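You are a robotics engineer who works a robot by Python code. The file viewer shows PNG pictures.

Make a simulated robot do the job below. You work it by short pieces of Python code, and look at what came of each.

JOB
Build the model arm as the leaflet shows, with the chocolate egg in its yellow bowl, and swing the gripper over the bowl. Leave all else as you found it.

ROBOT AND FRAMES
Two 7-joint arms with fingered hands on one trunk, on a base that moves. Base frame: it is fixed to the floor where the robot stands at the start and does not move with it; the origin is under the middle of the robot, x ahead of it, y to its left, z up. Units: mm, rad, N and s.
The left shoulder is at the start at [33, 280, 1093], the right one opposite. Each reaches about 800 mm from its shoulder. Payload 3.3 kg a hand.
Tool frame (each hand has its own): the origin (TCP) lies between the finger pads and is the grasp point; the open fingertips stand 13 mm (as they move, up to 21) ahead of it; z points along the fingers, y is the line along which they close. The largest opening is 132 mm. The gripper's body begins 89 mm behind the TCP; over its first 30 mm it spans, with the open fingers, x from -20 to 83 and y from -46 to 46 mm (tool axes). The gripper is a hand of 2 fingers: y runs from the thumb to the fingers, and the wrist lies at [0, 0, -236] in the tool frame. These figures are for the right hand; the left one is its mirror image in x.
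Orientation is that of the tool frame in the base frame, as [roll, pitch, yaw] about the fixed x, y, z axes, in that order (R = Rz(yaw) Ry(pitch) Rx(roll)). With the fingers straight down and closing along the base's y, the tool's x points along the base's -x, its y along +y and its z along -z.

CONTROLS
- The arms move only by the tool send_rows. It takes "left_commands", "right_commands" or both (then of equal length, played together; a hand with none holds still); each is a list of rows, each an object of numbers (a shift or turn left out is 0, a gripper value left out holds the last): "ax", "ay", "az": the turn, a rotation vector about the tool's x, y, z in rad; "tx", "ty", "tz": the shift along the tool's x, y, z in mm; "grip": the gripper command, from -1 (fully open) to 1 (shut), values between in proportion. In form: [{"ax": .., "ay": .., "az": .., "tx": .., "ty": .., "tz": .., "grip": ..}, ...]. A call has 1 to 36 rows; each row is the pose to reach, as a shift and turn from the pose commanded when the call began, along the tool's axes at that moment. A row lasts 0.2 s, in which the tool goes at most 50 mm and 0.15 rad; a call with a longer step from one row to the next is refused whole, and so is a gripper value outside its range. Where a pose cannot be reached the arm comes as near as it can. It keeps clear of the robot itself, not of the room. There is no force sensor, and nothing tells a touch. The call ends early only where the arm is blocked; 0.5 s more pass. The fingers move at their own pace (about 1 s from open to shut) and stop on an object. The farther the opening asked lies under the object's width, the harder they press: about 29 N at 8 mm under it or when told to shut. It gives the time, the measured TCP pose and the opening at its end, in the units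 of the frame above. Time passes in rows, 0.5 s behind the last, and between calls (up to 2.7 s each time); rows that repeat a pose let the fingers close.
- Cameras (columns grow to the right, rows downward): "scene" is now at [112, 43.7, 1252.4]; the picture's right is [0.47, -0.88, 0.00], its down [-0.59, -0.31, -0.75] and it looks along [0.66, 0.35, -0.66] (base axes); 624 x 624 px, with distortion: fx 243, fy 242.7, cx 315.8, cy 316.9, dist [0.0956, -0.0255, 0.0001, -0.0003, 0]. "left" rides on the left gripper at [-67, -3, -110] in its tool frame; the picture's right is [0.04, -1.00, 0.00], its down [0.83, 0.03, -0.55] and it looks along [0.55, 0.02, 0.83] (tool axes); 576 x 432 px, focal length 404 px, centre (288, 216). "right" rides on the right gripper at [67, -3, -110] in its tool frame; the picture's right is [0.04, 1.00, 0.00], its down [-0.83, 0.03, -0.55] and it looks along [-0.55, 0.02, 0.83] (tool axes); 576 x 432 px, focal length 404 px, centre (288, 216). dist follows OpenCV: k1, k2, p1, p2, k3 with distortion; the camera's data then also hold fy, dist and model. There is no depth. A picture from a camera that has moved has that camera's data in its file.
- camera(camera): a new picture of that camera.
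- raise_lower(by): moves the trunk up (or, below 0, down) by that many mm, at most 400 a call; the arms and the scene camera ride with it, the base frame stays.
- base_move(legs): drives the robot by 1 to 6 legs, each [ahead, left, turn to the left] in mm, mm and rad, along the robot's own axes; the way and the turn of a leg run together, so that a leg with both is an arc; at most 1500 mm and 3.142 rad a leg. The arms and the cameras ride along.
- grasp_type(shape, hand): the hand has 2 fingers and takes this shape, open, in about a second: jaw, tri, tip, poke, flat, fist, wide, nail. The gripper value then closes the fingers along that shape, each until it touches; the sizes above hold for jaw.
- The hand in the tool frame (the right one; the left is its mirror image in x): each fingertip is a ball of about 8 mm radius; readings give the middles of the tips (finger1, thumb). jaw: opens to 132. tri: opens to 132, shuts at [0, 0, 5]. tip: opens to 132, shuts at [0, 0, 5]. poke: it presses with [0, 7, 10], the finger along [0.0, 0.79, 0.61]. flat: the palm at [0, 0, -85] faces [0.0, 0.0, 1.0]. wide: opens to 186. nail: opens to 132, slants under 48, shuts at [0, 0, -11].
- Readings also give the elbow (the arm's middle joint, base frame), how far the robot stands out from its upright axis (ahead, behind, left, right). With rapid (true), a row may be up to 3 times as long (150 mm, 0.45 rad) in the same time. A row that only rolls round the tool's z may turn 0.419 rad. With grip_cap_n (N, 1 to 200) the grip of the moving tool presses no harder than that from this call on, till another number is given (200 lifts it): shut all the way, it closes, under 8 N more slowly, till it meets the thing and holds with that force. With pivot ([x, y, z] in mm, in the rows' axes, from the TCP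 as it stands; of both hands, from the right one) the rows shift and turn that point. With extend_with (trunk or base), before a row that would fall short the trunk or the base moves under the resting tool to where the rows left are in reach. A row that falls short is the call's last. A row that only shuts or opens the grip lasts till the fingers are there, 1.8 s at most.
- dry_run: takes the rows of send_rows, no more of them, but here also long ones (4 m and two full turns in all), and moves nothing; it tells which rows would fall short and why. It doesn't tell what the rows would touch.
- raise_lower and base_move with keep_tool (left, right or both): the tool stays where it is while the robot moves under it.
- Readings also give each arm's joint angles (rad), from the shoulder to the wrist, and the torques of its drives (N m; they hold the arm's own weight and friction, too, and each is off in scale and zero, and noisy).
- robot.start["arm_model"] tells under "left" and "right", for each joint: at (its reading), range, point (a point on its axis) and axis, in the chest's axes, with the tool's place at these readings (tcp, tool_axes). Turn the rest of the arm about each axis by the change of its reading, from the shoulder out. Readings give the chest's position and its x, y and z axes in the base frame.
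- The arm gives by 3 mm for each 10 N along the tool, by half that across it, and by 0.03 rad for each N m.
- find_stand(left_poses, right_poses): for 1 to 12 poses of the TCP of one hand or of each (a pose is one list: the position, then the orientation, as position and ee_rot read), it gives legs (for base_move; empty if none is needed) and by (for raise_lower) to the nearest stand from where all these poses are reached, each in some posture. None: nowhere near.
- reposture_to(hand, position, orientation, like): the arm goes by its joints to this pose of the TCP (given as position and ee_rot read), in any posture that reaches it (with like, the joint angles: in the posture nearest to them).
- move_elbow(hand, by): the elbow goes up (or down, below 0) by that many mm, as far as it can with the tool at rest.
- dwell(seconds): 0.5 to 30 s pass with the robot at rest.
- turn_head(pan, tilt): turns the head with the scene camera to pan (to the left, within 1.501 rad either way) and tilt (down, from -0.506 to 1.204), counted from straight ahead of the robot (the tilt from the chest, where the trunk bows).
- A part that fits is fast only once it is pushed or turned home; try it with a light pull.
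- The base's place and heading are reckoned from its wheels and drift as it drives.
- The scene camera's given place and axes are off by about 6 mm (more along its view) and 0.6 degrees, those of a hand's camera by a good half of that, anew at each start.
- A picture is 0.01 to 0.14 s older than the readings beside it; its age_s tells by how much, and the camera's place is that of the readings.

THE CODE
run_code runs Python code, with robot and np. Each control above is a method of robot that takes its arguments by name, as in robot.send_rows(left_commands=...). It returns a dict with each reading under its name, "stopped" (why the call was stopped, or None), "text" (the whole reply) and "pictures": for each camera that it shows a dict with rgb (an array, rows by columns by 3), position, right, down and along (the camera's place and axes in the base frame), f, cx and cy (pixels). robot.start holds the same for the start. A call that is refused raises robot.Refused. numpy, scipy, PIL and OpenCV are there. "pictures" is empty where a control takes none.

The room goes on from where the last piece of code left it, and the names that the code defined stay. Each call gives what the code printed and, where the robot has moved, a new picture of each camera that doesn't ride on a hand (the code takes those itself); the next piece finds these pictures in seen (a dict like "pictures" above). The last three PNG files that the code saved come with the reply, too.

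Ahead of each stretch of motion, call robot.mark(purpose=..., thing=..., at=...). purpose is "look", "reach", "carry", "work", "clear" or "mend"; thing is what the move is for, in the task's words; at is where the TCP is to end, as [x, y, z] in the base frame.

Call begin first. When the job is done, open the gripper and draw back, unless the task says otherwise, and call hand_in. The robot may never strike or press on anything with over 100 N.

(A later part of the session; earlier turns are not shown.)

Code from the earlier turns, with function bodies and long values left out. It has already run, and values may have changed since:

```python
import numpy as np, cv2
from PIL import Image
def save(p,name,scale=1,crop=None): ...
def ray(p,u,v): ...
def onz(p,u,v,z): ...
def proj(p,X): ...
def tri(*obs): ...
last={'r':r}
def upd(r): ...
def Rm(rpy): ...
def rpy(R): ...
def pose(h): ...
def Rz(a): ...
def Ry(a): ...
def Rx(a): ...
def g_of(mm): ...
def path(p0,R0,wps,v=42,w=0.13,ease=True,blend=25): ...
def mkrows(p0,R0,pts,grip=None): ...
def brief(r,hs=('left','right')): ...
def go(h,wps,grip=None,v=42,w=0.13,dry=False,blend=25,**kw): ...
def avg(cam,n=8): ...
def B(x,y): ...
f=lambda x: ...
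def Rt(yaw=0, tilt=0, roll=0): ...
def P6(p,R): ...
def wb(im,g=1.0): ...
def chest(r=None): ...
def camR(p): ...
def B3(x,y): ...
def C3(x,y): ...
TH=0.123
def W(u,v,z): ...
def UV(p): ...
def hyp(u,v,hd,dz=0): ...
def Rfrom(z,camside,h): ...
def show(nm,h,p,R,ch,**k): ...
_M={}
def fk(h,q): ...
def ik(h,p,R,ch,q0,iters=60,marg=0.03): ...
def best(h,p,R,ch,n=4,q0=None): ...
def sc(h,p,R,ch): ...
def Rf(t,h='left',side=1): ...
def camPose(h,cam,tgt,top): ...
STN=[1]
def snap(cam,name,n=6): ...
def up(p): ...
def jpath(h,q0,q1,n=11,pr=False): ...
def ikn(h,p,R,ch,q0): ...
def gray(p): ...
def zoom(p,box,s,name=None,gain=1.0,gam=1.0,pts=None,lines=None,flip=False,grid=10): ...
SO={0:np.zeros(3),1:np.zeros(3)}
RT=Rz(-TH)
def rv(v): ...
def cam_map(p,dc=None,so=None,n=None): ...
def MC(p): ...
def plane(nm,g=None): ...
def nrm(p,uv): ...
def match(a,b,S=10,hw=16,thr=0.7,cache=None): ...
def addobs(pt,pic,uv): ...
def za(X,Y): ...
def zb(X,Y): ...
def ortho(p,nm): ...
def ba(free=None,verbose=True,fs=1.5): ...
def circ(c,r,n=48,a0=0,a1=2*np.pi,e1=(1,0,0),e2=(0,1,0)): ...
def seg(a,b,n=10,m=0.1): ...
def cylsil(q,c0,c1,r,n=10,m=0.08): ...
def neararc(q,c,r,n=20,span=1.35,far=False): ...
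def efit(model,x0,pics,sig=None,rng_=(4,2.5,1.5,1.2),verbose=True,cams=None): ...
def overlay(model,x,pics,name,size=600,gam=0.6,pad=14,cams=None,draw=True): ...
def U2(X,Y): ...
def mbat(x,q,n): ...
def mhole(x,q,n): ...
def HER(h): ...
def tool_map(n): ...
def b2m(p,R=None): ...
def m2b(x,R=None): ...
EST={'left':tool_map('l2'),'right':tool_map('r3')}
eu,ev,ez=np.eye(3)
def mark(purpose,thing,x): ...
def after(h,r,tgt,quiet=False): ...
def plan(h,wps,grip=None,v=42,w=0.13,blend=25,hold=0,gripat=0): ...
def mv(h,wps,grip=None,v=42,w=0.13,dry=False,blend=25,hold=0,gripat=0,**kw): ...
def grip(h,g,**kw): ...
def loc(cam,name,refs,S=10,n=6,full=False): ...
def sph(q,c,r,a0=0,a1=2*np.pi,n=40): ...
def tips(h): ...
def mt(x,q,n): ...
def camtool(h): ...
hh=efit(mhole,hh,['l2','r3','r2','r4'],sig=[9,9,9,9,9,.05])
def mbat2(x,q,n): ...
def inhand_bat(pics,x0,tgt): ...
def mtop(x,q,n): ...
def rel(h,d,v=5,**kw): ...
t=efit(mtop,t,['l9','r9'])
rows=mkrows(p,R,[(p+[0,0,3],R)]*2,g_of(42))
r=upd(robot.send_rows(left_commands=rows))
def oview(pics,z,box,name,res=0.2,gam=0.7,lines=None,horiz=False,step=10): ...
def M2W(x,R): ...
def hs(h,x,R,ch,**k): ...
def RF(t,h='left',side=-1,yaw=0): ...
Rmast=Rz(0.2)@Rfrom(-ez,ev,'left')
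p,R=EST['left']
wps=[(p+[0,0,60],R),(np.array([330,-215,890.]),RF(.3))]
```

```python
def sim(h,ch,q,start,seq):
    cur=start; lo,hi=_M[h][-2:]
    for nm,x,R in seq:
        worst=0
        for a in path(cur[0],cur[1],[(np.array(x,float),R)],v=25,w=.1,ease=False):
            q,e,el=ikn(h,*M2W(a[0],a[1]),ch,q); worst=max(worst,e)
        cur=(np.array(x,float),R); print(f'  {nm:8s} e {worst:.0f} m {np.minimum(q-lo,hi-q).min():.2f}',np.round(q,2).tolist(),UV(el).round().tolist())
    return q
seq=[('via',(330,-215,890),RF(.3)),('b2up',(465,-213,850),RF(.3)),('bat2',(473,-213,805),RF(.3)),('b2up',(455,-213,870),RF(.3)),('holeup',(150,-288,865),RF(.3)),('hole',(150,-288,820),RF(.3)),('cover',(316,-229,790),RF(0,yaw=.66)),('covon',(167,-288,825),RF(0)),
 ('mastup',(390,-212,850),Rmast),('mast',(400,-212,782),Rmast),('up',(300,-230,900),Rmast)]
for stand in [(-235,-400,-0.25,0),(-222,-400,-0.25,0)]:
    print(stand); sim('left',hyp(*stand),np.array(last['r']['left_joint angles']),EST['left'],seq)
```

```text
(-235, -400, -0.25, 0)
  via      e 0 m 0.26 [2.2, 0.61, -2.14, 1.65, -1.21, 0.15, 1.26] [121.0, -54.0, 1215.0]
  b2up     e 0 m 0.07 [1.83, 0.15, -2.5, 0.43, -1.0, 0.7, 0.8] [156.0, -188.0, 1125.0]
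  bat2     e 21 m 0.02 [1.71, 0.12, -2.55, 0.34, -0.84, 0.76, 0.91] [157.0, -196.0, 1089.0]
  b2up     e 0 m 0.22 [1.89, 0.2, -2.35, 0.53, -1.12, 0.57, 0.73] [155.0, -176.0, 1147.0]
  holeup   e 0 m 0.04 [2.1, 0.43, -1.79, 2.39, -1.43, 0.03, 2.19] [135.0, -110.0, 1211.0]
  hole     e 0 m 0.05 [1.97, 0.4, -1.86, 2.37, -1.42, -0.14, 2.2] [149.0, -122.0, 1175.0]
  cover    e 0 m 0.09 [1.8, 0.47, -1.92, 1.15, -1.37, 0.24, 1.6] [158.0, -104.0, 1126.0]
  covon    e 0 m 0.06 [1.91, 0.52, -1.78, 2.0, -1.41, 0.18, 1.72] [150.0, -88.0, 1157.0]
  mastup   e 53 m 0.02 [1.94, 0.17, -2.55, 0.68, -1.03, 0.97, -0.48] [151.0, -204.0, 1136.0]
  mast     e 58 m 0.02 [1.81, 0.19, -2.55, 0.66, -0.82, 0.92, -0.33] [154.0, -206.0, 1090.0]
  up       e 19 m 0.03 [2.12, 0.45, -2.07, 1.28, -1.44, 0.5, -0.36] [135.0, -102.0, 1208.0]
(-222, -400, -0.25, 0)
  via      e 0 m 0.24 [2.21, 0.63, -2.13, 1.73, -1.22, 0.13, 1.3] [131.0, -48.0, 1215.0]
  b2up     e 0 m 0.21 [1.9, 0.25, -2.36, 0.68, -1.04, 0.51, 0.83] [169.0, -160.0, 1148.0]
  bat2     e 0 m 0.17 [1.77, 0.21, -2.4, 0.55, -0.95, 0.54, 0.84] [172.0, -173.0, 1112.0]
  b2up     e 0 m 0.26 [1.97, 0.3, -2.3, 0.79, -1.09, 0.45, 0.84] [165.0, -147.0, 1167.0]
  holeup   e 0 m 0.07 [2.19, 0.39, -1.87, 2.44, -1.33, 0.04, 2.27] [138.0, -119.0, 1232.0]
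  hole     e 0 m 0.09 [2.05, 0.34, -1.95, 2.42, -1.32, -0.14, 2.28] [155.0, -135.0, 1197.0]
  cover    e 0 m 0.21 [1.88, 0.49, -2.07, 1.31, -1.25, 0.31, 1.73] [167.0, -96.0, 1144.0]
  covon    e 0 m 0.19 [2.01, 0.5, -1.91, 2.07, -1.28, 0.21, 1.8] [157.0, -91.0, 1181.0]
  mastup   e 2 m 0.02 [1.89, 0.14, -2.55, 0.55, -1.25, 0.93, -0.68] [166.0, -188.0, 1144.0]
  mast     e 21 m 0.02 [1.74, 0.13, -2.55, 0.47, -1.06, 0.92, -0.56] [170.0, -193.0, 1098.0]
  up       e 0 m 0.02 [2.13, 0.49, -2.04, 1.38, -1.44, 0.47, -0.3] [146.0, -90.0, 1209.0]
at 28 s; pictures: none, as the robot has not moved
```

```python
tb=.18
Rins=Rfrom(-ev,ez,'left')
seq=[('via',(330,-215,890),RF(tb)),('b2up',(468,-213,845),RF(tb)),('bat2',(473,-213,805),RF(tb)),('b2up',(455,-213,865),RF(tb)),('holeup',(150,-288,865),RF(tb)),('hole',(150,-288,820),RF(tb)),('cover',(316,-229,790),RF(0,yaw=.66)),('covon',(167,-288,825),RF(0)),
 ('mastup',(395,-212,830),Rmast),('mast',(400,-212,782),Rmast),('up',(300,-230,900),Rmast)]
for stand in [(-210,-400,-0.27,0),(-215,-385,-0.32,0),(-205,-400,-0.22,0)]:
    print(stand); sim('left',hyp(*stand),np.array(last['r']['left_joint angles']),EST['left'],seq)
    for nm,x,R in [('ins',(172,-382,900),Rins),('pini',(167,-350,826),Rfrom(-ev-ez,-ez,'left'))]: print(nm,hs('left',x,R,hyp(*stand)))
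```

```text
(-210, -400, -0.27, 0)
  via      e 0 m 0.20 [2.22, 0.63, -2.14, 1.66, -1.27, 0.27, 1.25] [150.0, -55.0, 1217.0]
  b2up     e 26 m 0.02 [1.83, 0.14, -2.55, 0.43, -1.02, 0.87, 0.81] [185.0, -196.0, 1127.0]
  bat2     e 33 m 0.02 [1.77, 0.17, -2.55, 0.47, -0.9, 0.82, 0.91] [186.0, -204.0, 1092.0]
  b2up     e 11 m 0.12 [1.9, 0.19, -2.45, 0.52, -1.18, 0.74, 0.71] [184.0, -184.0, 1147.0]
  holeup   e 0 m 0.05 [2.08, 0.48, -1.72, 2.41, -1.42, 0.16, 2.19] [167.0, -103.0, 1204.0]
  hole     e 0 m 0.05 [1.95, 0.46, -1.79, 2.39, -1.42, -0.02, 2.19] [180.0, -114.0, 1169.0]
  cover    e 0 m 0.08 [1.81, 0.58, -1.88, 1.39, -1.38, 0.18, 1.74] [183.0, -79.0, 1127.0]
  covon    e 0 m 0.06 [1.91, 0.55, -1.76, 2.14, -1.41, 0.17, 1.86] [179.0, -88.0, 1158.0]
  mastup   e 0 m 0.16 [1.89, 0.28, -2.31, 0.71, -1.31, 0.66, -0.66] [187.0, -162.0, 1146.0]
  mast     e 0 m 0.24 [1.77, 0.25, -2.31, 0.62, -1.23, 0.64, -0.66] [190.0, -170.0, 1112.0]
  up       e 0 m 0.02 [2.15, 0.56, -2.02, 1.5, -1.45, 0.44, -0.22] [159.0, -78.0, 1210.0]
ins (0, 0.44, [0.24, 0.97, -0.48, 2.07, -0.45, 0.44, 2.42], [16.0, 67.0, 923.0])
pini (0, 0.25, [1.28, 1.11, -1.36, 2.26, -0.82, -0.02, -0.24], [108.0, 58.0, 1045.0])
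(-215, -385, -0.32, 0)
  via      e 0 m 0.18 [2.23, 0.66, -2.14, 1.69, -1.29, 0.26, 1.29] [159.0, -49.0, 1216.0]
  b2up     e 0 m 0.04 [1.85, 0.19, -2.53, 0.46, -1.1, 0.79, 0.77] [192.0, -186.0, 1130.0]
  bat2     e 6 m 0.02 [1.74, 0.18, -2.55, 0.39, -1.0, 0.8, 0.83] [194.0, -191.0, 1100.0]
  b2up     e 0 m 0.22 [1.91, 0.26, -2.33, 0.57, -1.25, 0.61, 0.69] [191.0, -170.0, 1152.0]
  holeup   e 0 m 0.03 [2.07, 0.48, -1.71, 2.41, -1.44, 0.16, 2.24] [177.0, -107.0, 1203.0]
  hole     e 0 m 0.03 [1.94, 0.46, -1.78, 2.4, -1.43, -0.01, 2.24] [190.0, -118.0, 1167.0]
  cover    e 0 m 0.06 [1.79, 0.63, -1.85, 1.43, -1.41, 0.15, 1.78] [192.0, -72.0, 1124.0]
  covon    e 0 m 0.04 [1.89, 0.57, -1.74, 2.15, -1.43, 0.17, 1.91] [190.0, -88.0, 1154.0]
  mastup   e 0 m 0.11 [1.89, 0.35, -2.21, 0.76, -1.36, 0.56, -0.65] [194.0, -147.0, 1147.0]
  mast     e 0 m 0.18 [1.77, 0.33, -2.2, 0.68, -1.28, 0.53, -0.66] [198.0, -155.0, 1113.0]
  up       e 0 m 0.02 [2.17, 0.59, -2.03, 1.54, -1.45, 0.44, -0.17] [167.0, -71.0, 1211.0]
ins (0, 0.41, [0.19, 0.99, -0.48, 2.1, -0.38, 0.41, 2.43], [28.0, 77.0, 927.0])
pini (0, 0.23, [1.25, 1.13, -1.32, 2.29, -0.82, -0.06, -0.21], [121.0, 61.0, 1042.0])
(-205, -400, -0.22, 0)
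  via      e 0 m 0.22 [2.2, 0.55, -2.13, 1.61, -1.25, 0.29, 1.23] [144.0, -60.0, 1218.0]
  b2up     e 47 m 0.02 [1.89, 0.14, -2.55, 0.6, -0.87, 0.85, 0.98] [175.0, -206.0, 1114.0]
  bat2     e 50 m 0.02 [1.81, 0.15, -2.55, 0.6, -0.74, 0.82, 1.08] [176.0, -204.0, 1092.0]
  b2up     e 41 m 0.02 [1.88, 0.09, -2.55, 0.46, -1.08, 0.87, 0.79] [175.0, -191.0, 1140.0]
  holeup   e 0 m 0.03 [2.05, 0.43, -1.7, 2.36, -1.44, 0.15, 2.14] [161.0, -100.0, 1201.0]
  hole     e 0 m 0.03 [1.92, 0.41, -1.76, 2.35, -1.43, -0.02, 2.15] [174.0, -109.0, 1165.0]
  cover    e 0 m 0.06 [1.78, 0.5, -1.84, 1.32, -1.41, 0.17, 1.7] [178.0, -84.0, 1123.0]
  covon    e 0 m 0.04 [1.88, 0.49, -1.72, 2.09, -1.43, 0.17, 1.83] [173.0, -87.0, 1154.0]
  mastup   e 0 m 0.16 [1.84, 0.13, -2.41, 0.53, -1.31, 0.8, -0.73] [178.0, -183.0, 1131.0]
  mast     e 0 m 0.11 [1.72, 0.11, -2.45, 0.45, -1.2, 0.81, -0.68] [179.0, -190.0, 1096.0]
  up       e 0 m 0.02 [2.13, 0.48, -2.0, 1.44, -1.45, 0.45, -0.25] [154.0, -83.0, 1210.0]
ins (0, 0.47, [0.32, 0.91, -0.53, 2.04, -0.51, 0.44, 2.41], [11.0, 63.0, 914.0])
pini (0, 0.29, [1.36, 1.04, -1.44, 2.22, -0.8, -0.01, -0.25], [106.0, 58.0, 1048.0])
at 28 s; pictures: none, as the robot has not moved
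```

```python
def base_now():
    b=last['r']['robot x, y, heading']; x=b2m([b[0],b[1],0]); return np.array([x[0],x[1],b[2]-TH+SO[STN[0]][2]])
def drive(u,v,hd,keep=None):
    b=base_now(); d=Rz(-(b[2]+hd)/2)@np.array([u-b[0],v-b[1],0]); kw={'keep_tool':keep} if keep else {}
    r=upd(robot.base_move(legs=[[float(d[0]),float(d[1]),float(hd-b[2])]],**kw))
    s=max(SO)+1; SO[s]=SO[STN[0]].copy(); STN[0]=s
    for h in ('left','right'):
        x,R=b2m(*pose(h)); print(h,x,'moved',x-EST[h][0],r[h+'_joint angles']); EST[h]=(x,R)
    print('stopped',r['stopped'],'base',np.round(base_now(),3).tolist(),'t',r['t']); return r
tb=.28
p,R=EST['left']; tg=np.array([350,-213,885.])
wps=[(p+[0,0,60],R),(tg,RF(tb))]
if mv('left',wps,dry=True):
    mark('reach','second battery',[473,-213,805]); mv('left',wps,grip=g_of(48),gripat=.3)
    l10=loc('left','l10',['l2','l5','r3','s3'])
    drive(-215,-392,-0.28,keep='both')
    r10=loc('right','r10',['r4','l2'],S=20); l11=loc('left','l11',['l10','l2','l5','r3'],S=14)
    s4=loc('scene','s4',['s3','l2'],full=True)
    save(up(l11),'a.png',2); save(up(r10),'b.png',2)
```

```text
7 every row is in reach
left t 29.6 stop None at [ 352.6 -212.5  886.8] err [2.6 0.5 1.8] [-4.0, 5.0, -0.0] open 49.4 tips [[0.3, 31.7, 4.7], [-0.2, -32.5, 5.2]] 
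   q [1.922, -0.134, -2.532, 0.478, -0.991, 0.822, 0.876] tq [17.77, 1.12, 0.86, -3.61, 0.18, -0.1, -0.07] elb [  40.7 -180.1 1152.5]
l10 he [ -68.2   -4.1 -109.1] [-0.0021, 0.0011, 0.0001]
('n', 'l10') [ 0.2 -1.3 -0.4 -0.2  0.1 -0.6] +- [0.2 0.3 0.4 1.  1.1 0.8]
l10-l2T 9/14; l10-l5T 12/13; l10-r3T 5/7; l10-s3T 3/3
tool [ 352.  -212.9  885.4] vs est [2.  0.1 0.4] [-6.2  4.1 -1.8]
left [ 352.4 -207.7  886.1] moved [0.4 5.2 0.7] [2.187, 0.646, -2.107, 1.679, -1.244, 0.138, 1.271]
right [  66.8 -489.2  920.7] moved [ 2.2  0.9 -0.6] [2.372, 0.236, -1.883, 2.272, -0.717, 0.131, 0.923]
stopped None base [-215.338, -392.949, -0.278] t 32.4
r10 he [  67.1   -1.1 -110.9] [-0.001, 0.0025, 0.0023]
('so', 2) [0.5 2.6 4.4] +- [1.  1.  1.2]
('n', 'r10') [ 0.   0.  -0.2  0.  -1.1  0. ] +- [1.  1.  0.1 0.1 0.1 1.2]
r10-r4T 167/195; r10-r4P 18/25; r10-r4L 10/10; r10-l2T 66/71; r10-l2P 27/37; r10-l2L 10/10
tool [  66.  -486.4  921.2] vs est [-0.7  2.8  0.5] [0.1 1.3 3. ]
l11 he [ -67.7   -2.5 -111.1] [-0.0004, -0.0013, -0.0003]
('n', 'l11') [-1.9 -1.9 -1.7 -1.1  0.2 -0.3] +- [0.2 0.2 0.2 0.6 0.8 0.5]
l11-l10T 54/72; l11-l2T 11/17; l11-l5T 14/17; l11-r3T 8/9
tool [ 349.2 -206.9  885.2] vs est [-3.2  0.8 -0.9] [-1.3  1.4  4.1]
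('n', 's4') [-1.5  0.1  0.1 -0.4  0.8 -0.3] +- [0.2 0.2 0.2 0.2 0.4 0.2]
s4-s3T 270/295; s4-s3P 38/39; s4-s3L 292/292; s4-l2T 112/115; s4-l2P 26/29; s4-l2L 35/37
('dc', 'left') [-3.4  1.1  2.7  0.8 -1.3 -4. ] +- [0.5 0.8 0.9 0.5 0.9 1.1]
('dc', 'right') [ 2.8  0.8 -0.2 -0.8 -2.9 -2.4] +- [0.7 1.  0.9 0.4 1.1 0.8]
('dc', 'scene') [ -0.6  -2.8  -0.3 -12.   -1.2  -9.8] +- [0.9 1.1 1.1 0.8 1.2 1.1]
('g', 0) [762.7 777.  282.9   2.7 524.8] +- [1.2 1.2 1.1 1.4 0.6]
('so', 0) [ 1.4 -3.5 -0.1] +- [0.9 1.  1. ]
('so', 2) [-0.6  2.1  4.2] +- [0.7 0.7 0.8]
at 32 s; pictures: scene, a.png, b.png
```

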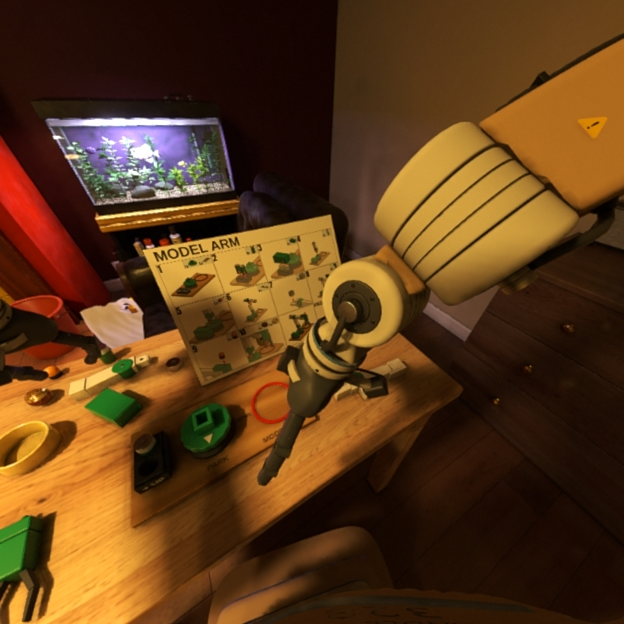

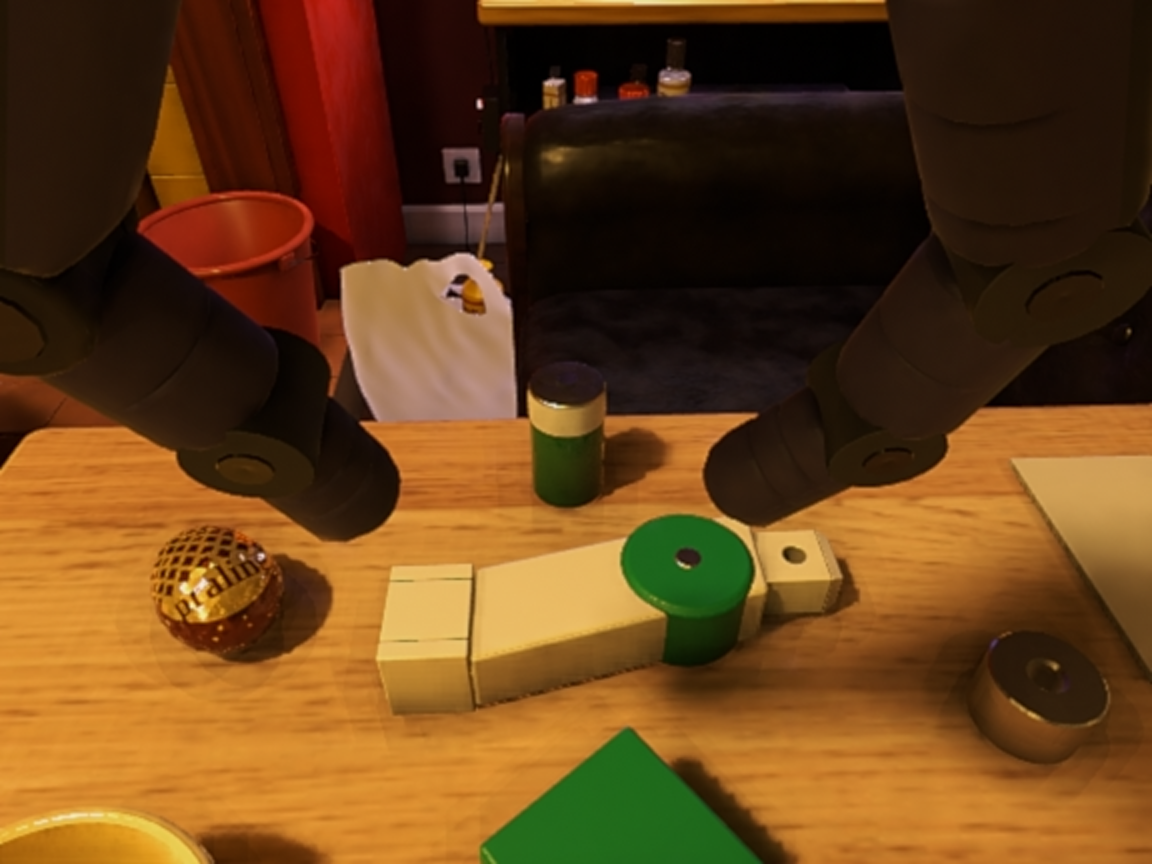

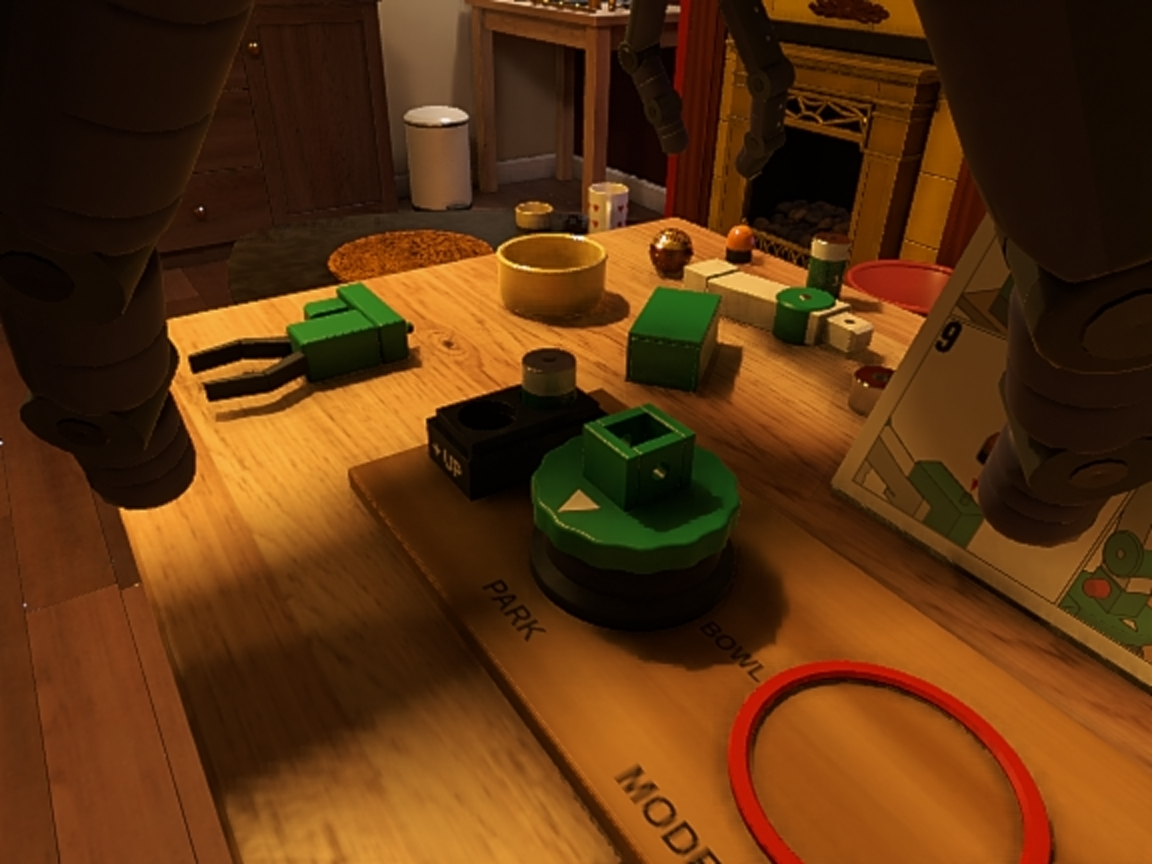

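```python
def crops(X,pics,name,half=14,size=340,gam=0.7,pts=None):
    """rows: points, cols: pictures; cross at the predicted place; returns nothing. Pixel offsets read as (dx,dy)/scale"""
    rows=[]
    for x in X:
        row=[]
        for n in pics:
            q=MC(n); c=proj(q,x); s=size/(2*half); flip=bool(q['down'][2]>0)
            M=np.array([[s,0,size/2-s*c[0]],[0,s,size/2-s*c[1]]]) if not flip else np.array([[-s,0,size/2+s*c[0]],[0,-s,size/2+s*c[1]]])
            im=cv2.warpAffine(q['rgb'],M,(size,size),flags=cv2.INTER_CUBIC); im=(255*(im/255.)**gam).astype(np.uint8).copy()
            cv2.drawMarker(im,(size//2,size//2),(0,255,255),cv2.MARKER_CROSS,11,1); row.append(im)
        rows.append(np.hstack(row))
    Image.fromarray(np.vstack(rows)).save(name)
def mc(r): return lambda x,q,n:[circ(x[:3],x[3],32)]
pk=['l2','l5','r3','l11']
peg=efit(mc(0),[408.5,-279.5,786,2.6],pk,sig=[3,3,3,.5],rng_=(3,2,1.2))
hub=efit(mc(0),[408.5,-245.5,792.5,18.3],pk,sig=[3,3,3,1])
nut=efit(mc(0),[376,-338,779.5,12.5],['l2','l5','l11'],sig=[3,3,3,1])
overlay(lambda x,q,n:mc(0)(peg,q,n)+mc(0)(hub,q,n),None,pk,'a.png',size=500)
b2=efit(mbat,[473,-213,810,12.75,764],['l10','l11','r10','r3'],sig=[5,5,.7,.05,.7])
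overlay(mbat,b2,['l10','l11','r10'],'b.png',size=450)
overlay(mc(0),nut,['l2','l5','l11'],'c.png',size=450,pad=25)
```

```text
fit [410.417, -279.314, 784.382, 4.034] sd [0.19, 0.13, 0.15, 0.07] rms 0.84
fit [411.563, -244.6, 788.796, 19.466] sd [0.12, 0.05, 0.1, 0.04] rms 0.73
fit [375.211, -336.883, 782.121, 14.063] sd [0.11, 0.09, 0.12, 0.04] rms 0.7
fit [471.442, -210.896, 810.475, 12.707, 764.295] sd [0.11, 0.04, 0.08, 0.03, 0.14] rms 0.88
at 32 s; pictures: a.png, b.png, c.png
```

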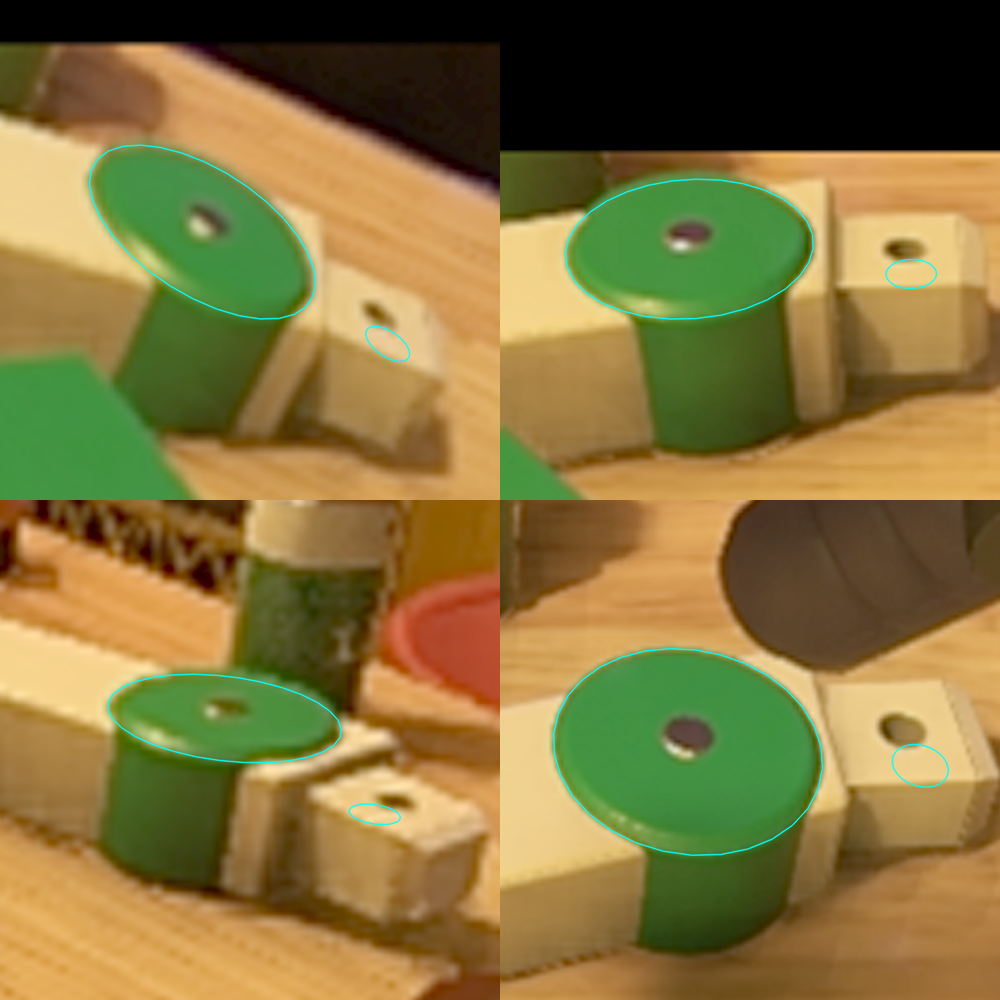

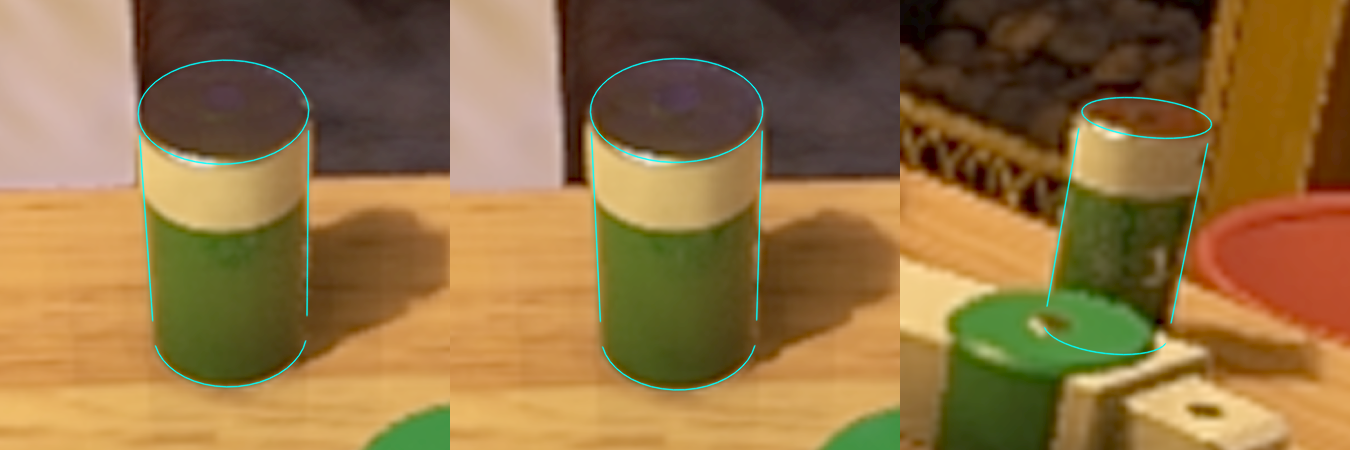

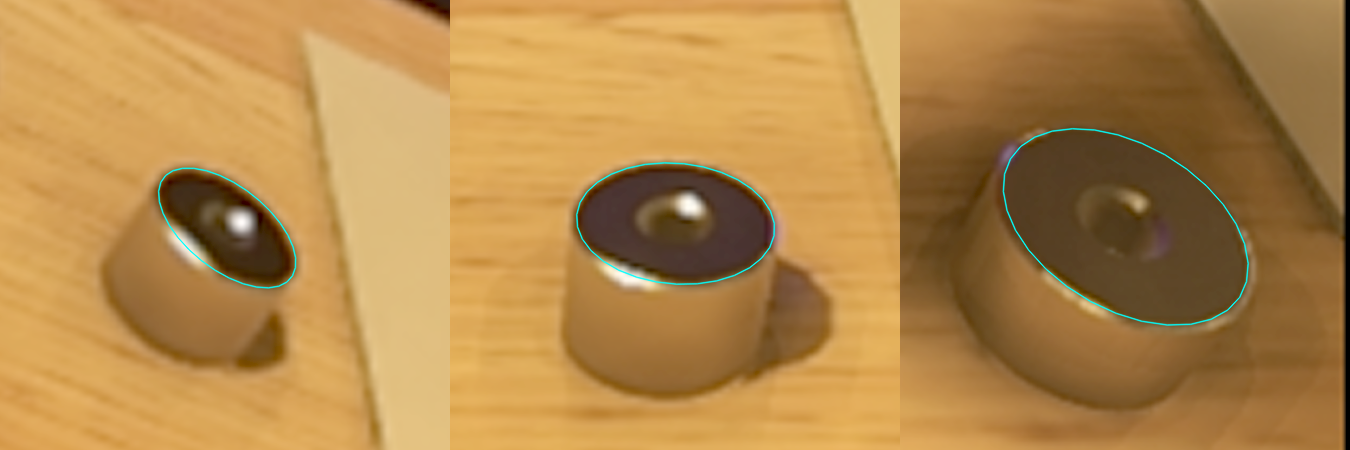

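```python
EST['left']=tool_map('l11'); EST['right']=tool_map('r10')
R2=RF(tb); tg=np.array([b2[0],b2[1],b2[2]-8.5])-R2@[0,0,5]
wps=[(tg+[-8,0,40],R2),(tg,R2)]
if mv('left',wps,dry=True,v=30,blend=15):
    mark('reach','second battery',tg); mv('left',wps,v=30,blend=15)
    l12=snap('left','l12'); r11=loc('right','r11',['r10','r4'])
    # battery as seen from the hand (tool frame)
    def camfrom(h,p,R,rgb):
        c=camtool(h); q=dict(c); q['position']=p+R@c['position']
        for k in ('right','down','along'): q[k]=R@c[k]
        q['rgb']=rgb; return q
    cams={'l12':camfrom('left',*EST['left'],l12['rgb'])}
    x=efit(mbat,b2,['l12'],sig=[5,5,.7,.02,.7],cams=cams,rng_=(12,6,3,1.5)); print('battery - expected',x-b2)
    overlay(mbat,x,['l12'],'a.png',cams=cams,pad=60,size=800)
```

```text
7 every row is in reach
left t 34.8 stop None at [ 471.6 -211.4  806.2] err [ 1.6 -0.5 -0.6] [2.0, -4.0, 2.0] open 49.4 tips [[0.3, 31.7, 4.7], [-0.2, -32.5, 5.2]] 
   q [1.801, 0.288, -2.204, 0.663, -1.08, 0.365, 0.778] tq [17.99, -0.18, 2.75, -1.99, 0.22, -0.11, -0.01] elb [ 182.5 -149.4 1122.6]
l12 he [ -67.5   -3.3 -111.2] [-0.0018, -0.0032, -0.0035]
r11 he [  67.    -0.9 -110.8] [0.0006, 0.0025, 0.0026]
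('n', 'r11') [ 1.   0.3 -0.4  0.2 -1.   0.3] +- [0.1 0.1 0.  0.1 0.1 0.1]
r11-r10T 212/229; r11-r10P 29/31; r11-r10L 12/12; r11-r4T 161/202; r11-r4P 16/21; r11-r4L 10/10
tool [  66.  -486.7  921. ] vs est [ 0.  -0.3 -0.2] [0.5 0.3 0.3]
fit [472.266, -209.511, 810.099, 12.699, 763.559] sd [0.22, 0.03, 0.19, 0.02, 0.35] rms 1.12
battery - expected [ 0.8  1.4 -0.4 -0.  -0.7]
at 35 s; pictures: scene, a.png
```

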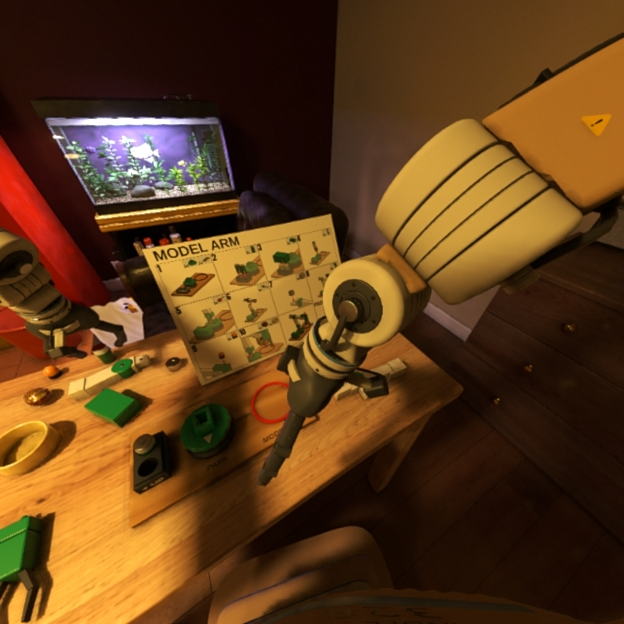

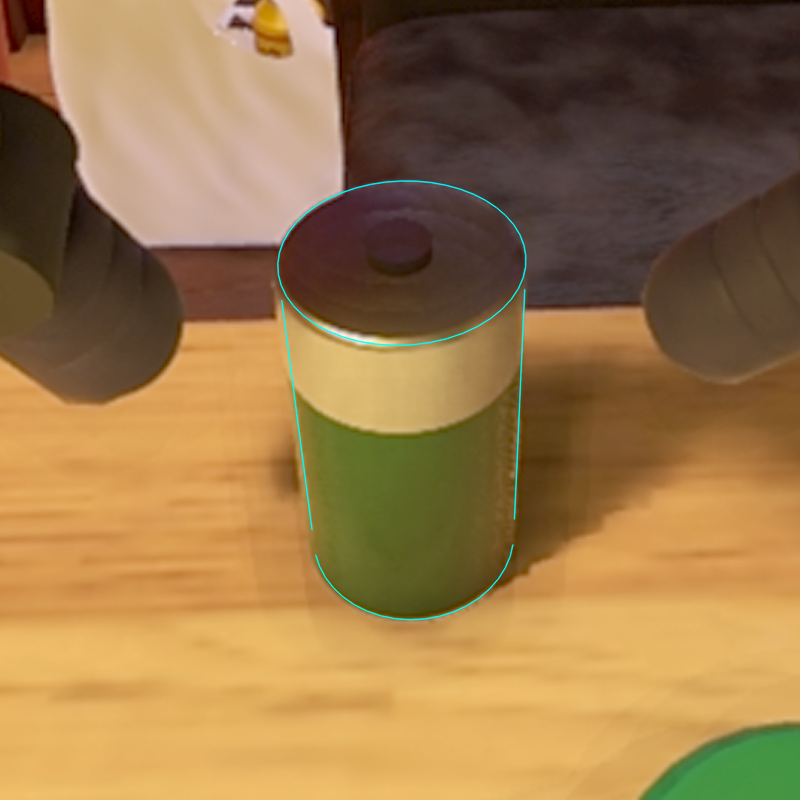

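```python
def close_with(h,d,g=1,cap=22,R=None):
    p,R0=EST[h]; R=R0 if R is None else R; t=p+np.array(d,float)
    rows=mkrows(p,R0,[(t,R),(t,R)]); rows[1]['grip']=float(g)
    r=upd(robot.send_rows(**{h+'_commands':rows},grip_cap_n=cap)); after(h,r,(t,R)); return r
close_with('left',[0.6,1.5,0])
l13=snap('left','l13')
hh=efit(mhole,hh+[0,0,.7,0,0,0],['l2','r3','r2','r4'],sig=[9,9,9,9,9,.05])
HF=np.array([hh[0]+hh[4]/2,hh[1],hh[2]]); HN=np.array([hh[0]-hh[4]/2,hh[1],hh[2]])
p0=EST['left'][0]; off=p0-np.array([472.1,-209.4,764.]); print(off)
tg=HN+off+[0,0,9]
wps=[(p0+[-8,0,62],R2),(np.array([165,-255,878.]),R2),(tg+[0,0,14],R2),(tg,R2)]
ok=mv('left',wps,dry=True,v=38,blend=20)
save(up(l13),'a.png',1.5)
```

```text
left t 36.7 stop None at [ 470.9 -210.4  806.3] err [ 0.3 -1.  -0.5] [2.0, -2.0, 2.0] open 23.5 tips [[0.1, 17.1, 4.2], [-0.4, -17.8, 3.8]] 
   q [1.801, 0.29, -2.206, 0.661, -1.08, 0.368, 0.775] tq [17.84, -0.71, 2.68, -2.64, 0.33, -0.13, 0.01] elb [ 182.5 -149.4 1122.6]
l13 he [ -66.7   -3.1 -110.2] [-0.0011, -0.0018, -0.0002]
fit [166.657, -287.785, 804.159, 13.214, 32.798, 0.003] sd [0.04, 0.04, 0.03, 0.02, 0.07, 0.0] rms 0.34
[-1.4  0.  42.8]
12 every row is in reach
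at 37 s; pictures: scene, a.png
```

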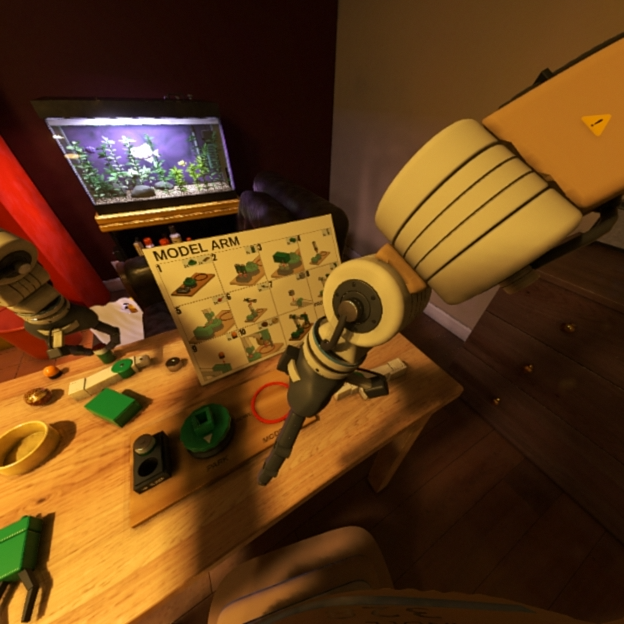

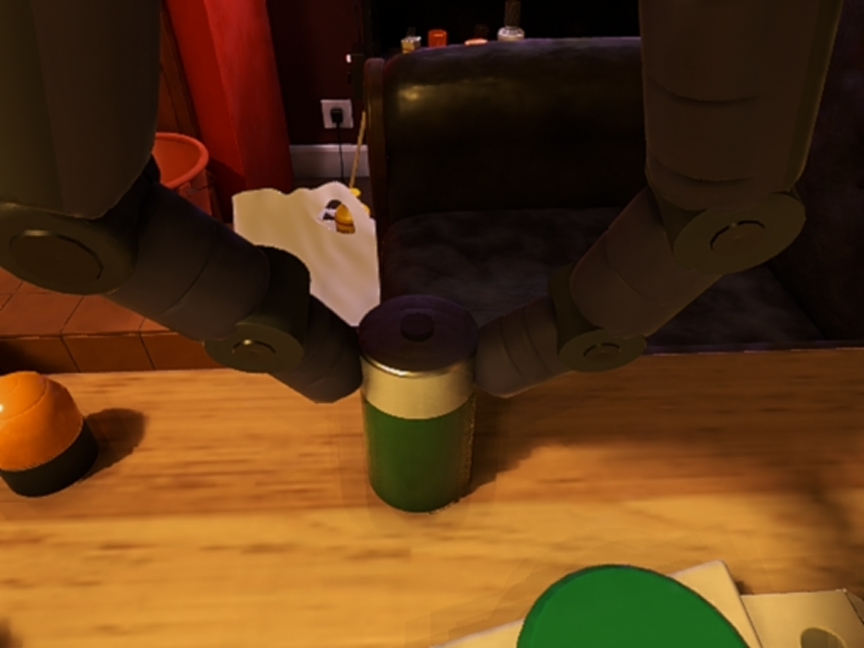

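```python
mark('carry','second battery',tg); mv('left',wps,v=38,blend=20)
l14=loc('left','l14',['l2','l3','l5','r3'],S=14); r12=loc('right','r12',['r10','r4'])
p,R=EST['left']
cb=R2.T@(-off)
x=efit(mbat2,np.r_[p+R@cb,0,0],['l14','r12'],sig=[5,5,5,.1,.1])
def mh1(y,q,n): return [neararc(q,y,hh[3],30,span=1.5)]
y=efit(mh1,HN,['l14','r12'],sig=[1,1,.3],rng_=(2.5,1.5,1.2))
overlay(lambda _,q,n:mbat2(x,q,n)+mh1(y,q,n),None,['l14','r12'],'a.png',size=700,gam=0.45)
print('bottom - hole',x[:3]-HN,x[:3]-y,'in tool',R.T@(x[:3]-p),cb)
```

```text
left t 40.3 stop None at [ 152.  -288.4  857. ] err [ 3.1 -0.6  1.1] [2.0, -2.0, 2.0] open 23.2 tips [[0.1, 17.1, 4.2], [0.0, -17.2, 4.0]] 
   q [2.253, 0.326, -1.965, 2.456, -1.213, 0.037, 2.328] tq [10.15, 0.53, 3.37, -0.97, -0.46, -0.15, -0.06] elb [ 141.9 -128.  1249.3]
l14 he [ -68.4   -3.6 -110.1] [-0.0018, -0.002, 0.0004]
('n', 'l14') [ 0.9  0.6  0.3  0.5 -1.5  2.1] +- [0.1 0.2 0.1 0.4 0.3 0.4]
l14-l2T 58/59; l14-l3T 33/33; l14-l5T 50/54; l14-r3T 28/35
tool [ 151.6 -287.1  856.9] vs est [2.7 0.7 1. ] [ 1.8 -1.7  3.1]
r12 he [  67.2   -0.9 -110.8] [0.0005, 0.0021, 0.0028]
('n', 'r12') [ 1.   0.3 -0.3  0.2 -0.9  0.4] +- [0.1 0.1 0.1 0.1 0.1 0.1]
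r12-r10T 166/182; r12-r10P 5/10; r12-r10L 11/13; r12-r4T 141/176; r12-r4P 4/12; r12-r4L 16/16
tool [  65.9 -487.   921. ] vs est [-0.1 -0.3  0. ] [ 0.4 -0.2  0.1]
fit [153.179, -287.038, 814.556, 0.029, -0.02] sd [0.06, 0.05, 0.07, 0.0, 0.0] rms 0.93
fit [150.147, -287.808, 804.095] sd [0.07, 0.05, 0.11] rms 0.65
bottom - hole [ 2.9  0.7 10.4] [ 3.   0.8 10.5] in tool [-10.2   0.   41.2] [-10.4   0.   41.5]
at 40 s; pictures: scene, a.png
```

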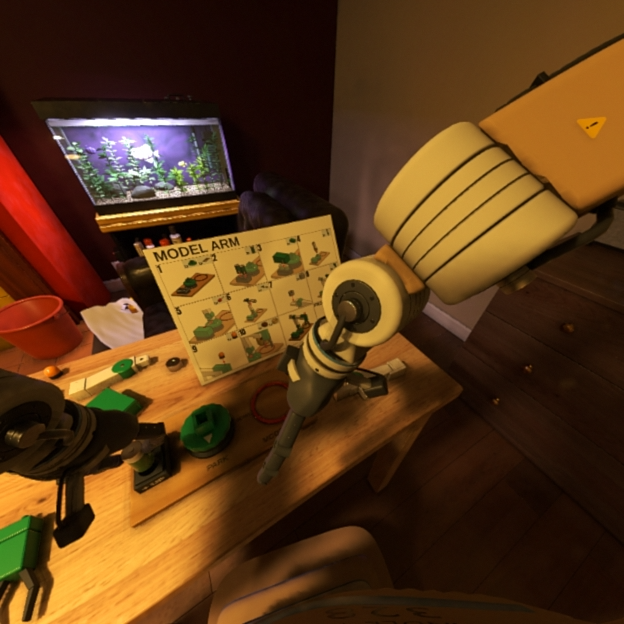

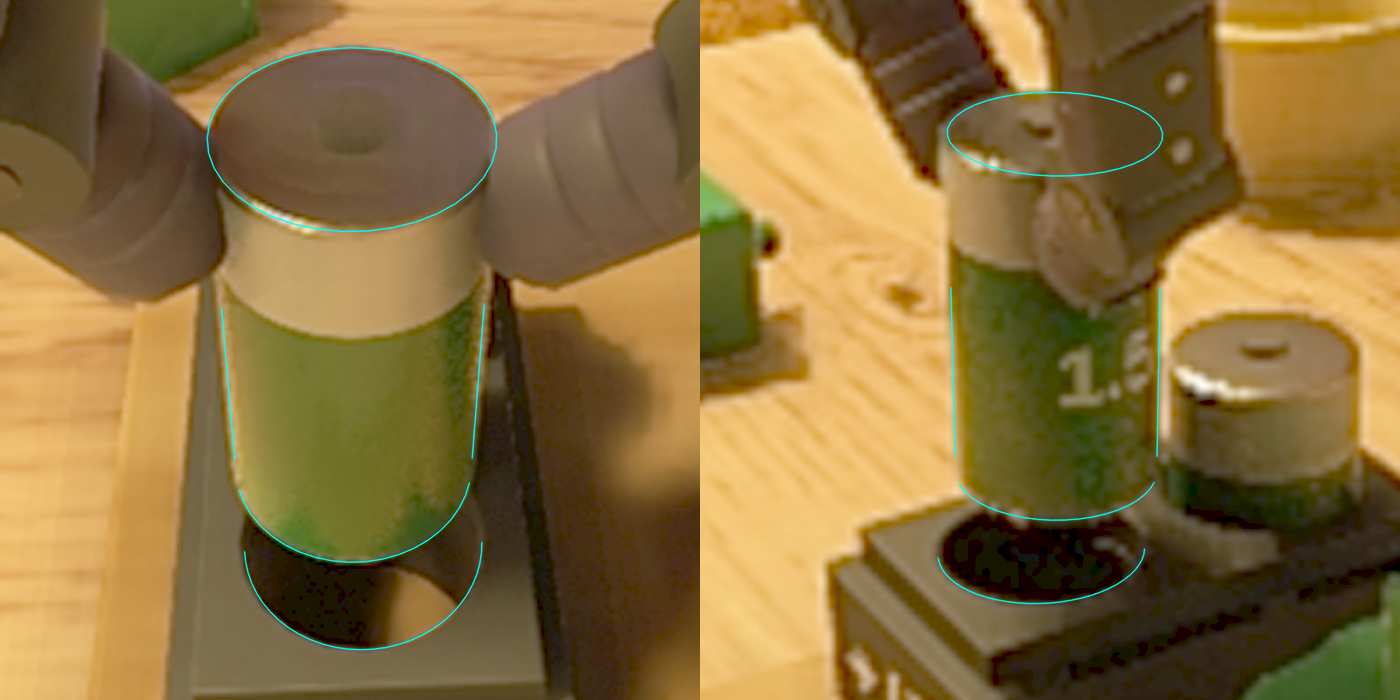

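```python
p,R=EST['left']; a=p+[-2.8,-0.8,-5]; b=a+[0,0,-11]
mark('work','second battery',b+[0,0,-22])
mv('left',[(a,R),(b,R)],v=4.5,blend=0)
l15=loc('left','l15',['l14','l2','l3','l5']); r13=loc('right','r13',['r12'])
p,R=EST['left']; t0_=p+R@cb+[0,0,46]; t=efit(mtop,t0_,['l15'],sig=[2,2,.5]); print('top',t,t-t0_)
overlay(mtop,t,['l15','r13'],'a.png',size=600,pad=50,gam=.5)
```

```text
left t 41.6 stop None at [ 147.5 -289.6  840.2] err [-1.3 -1.6 -0.7] [2.0, -2.0, -1.0] open 23.1 tips [[0.1, 17.1, 4.2], [0.0, -17.2, 4.0]] 
   q [2.211, 0.283, -2.005, 2.456, -1.196, -0.031, 2.36] tq [11.1, 0.38, 4.39, -1.55, -0.02, -0.23, -0.05] elb [ 144.8 -142.6 1239.7]
l15 he [ -67.9   -3.  -108.7] [-0.0003, -0.003, -0.0009]
('n', 'l15') [ 1.4  0.5  0.8 -0.2 -1.   0.5] +- [0.  0.2 0.1 0.4 0.2 0.3]
l15-l14T 55/60; l15-l2T 55/56; l15-l3T 23/23; l15-l5T 52/61
tool [ 148.2 -289.   839.3] vs est [-0.6 -1.  -1.6] [ 1.4 -0.8  0.3]
r13 he [  67.    -1.  -110.8] [0.0006, 0.0024, 0.0026]
('n', 'r13') [ 0.9  0.3 -0.3  0.2 -1.   0.3] +- [0.1 0.1 0.1 0.1 0.1 0.1]
r13-r12T 194/203; r13-r12P 29/29; r13-r12L 17/17
tool [  65.9 -486.8  921. ] vs est [ 0.   0.2 -0. ] [-0.2 -0.1  0.3]
fit [152.653, -289.469, 841.674] sd [0.22, 0.04, 0.2] rms 0.93
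top [ 152.7 -289.5  841.7] [ 2.9 -0.6 -0.9]
at 42 s; pictures: scene, a.png
```

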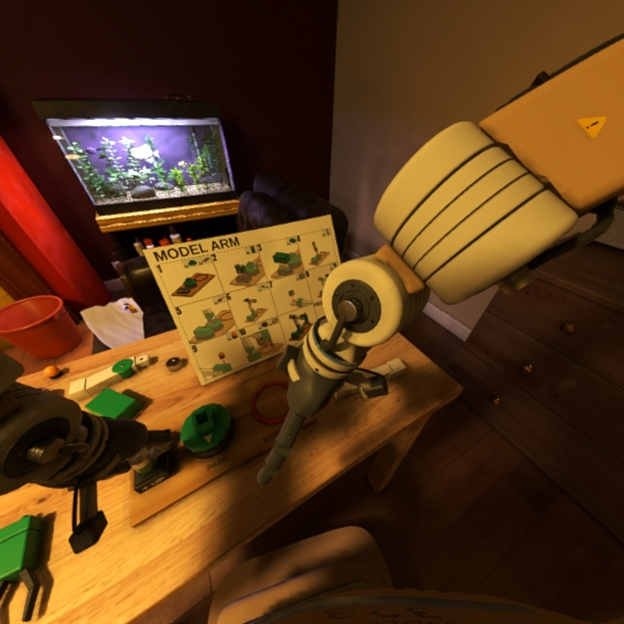

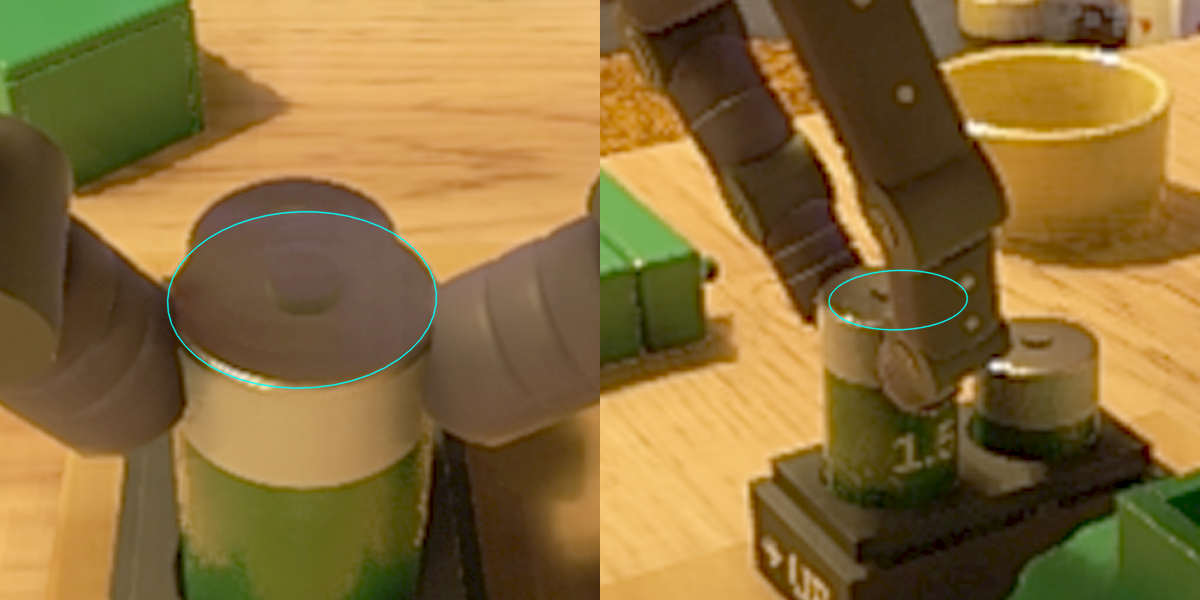

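```python
rel('left',[0.5,1.2,-22],v=6)
l16=loc('left','l16',['l15','l2','l3','l5']); r14=loc('right','r14',['r12'])
p,R=EST['left']; t=np.array([HN[0],HN[1],824.2])
overlay(lambda x,q,n:mtop(t,q,n)+mtop([HF[0],HF[1],824.2],q,n),t,['l16','r14'],'a.png',size=700,pad=30,gam=.5)
```

```text
left t 43.0 stop None at [ 148.7 -289.   818.8] err [-0.  -1.2  1.5] [-1.0, -2.0, -1.0] open 23.1 tips [[0.1, 17.1, 4.2], [0.0, -17.2, 4.0]] 
   q [2.147, 0.267, -2.042, 2.445, -1.199, -0.112, 2.363] tq [9.5, 0.59, 3.13, -0.55, -0.04, -0.13, -0.09] elb [ 152.2 -150.  1221.8]
l16 he [ -68.5   -3.9 -111.1] [0.0001, -0.0023, -0.0018]
('n', 'l16') [ 1.5 -0.2  0.4 -0.4 -0.8 -0.2] +- [0.1 0.2 0.1 0.4 0.2 0.4]
l16-l15T 53/56; l16-l2T 47/49; l16-l3T 14/14; l16-l5T 38/43
tool [ 148.3 -288.2  819.8] vs est [-0.3 -0.5  2.5] [-1.  -0.7 -0.1]
r14 he [  65.9   -2.1 -109. ] [0.0001, 0.0014, 0.0003]
('n', 'r14') [ 0.5  0.2  0.9  0.7  1.2 -1. ] +- [0.1 0.1 0.1 0.1 0.1 0.1]
r14-r12T 189/195; r14-r12P 23/23; r14-r12L 13/14
tool [  65.7 -487.   921.2] vs est [-0.2 -0.2  0.2] [-0.1 -0.2  0. ]
at 43 s; pictures: scene, a.png
```

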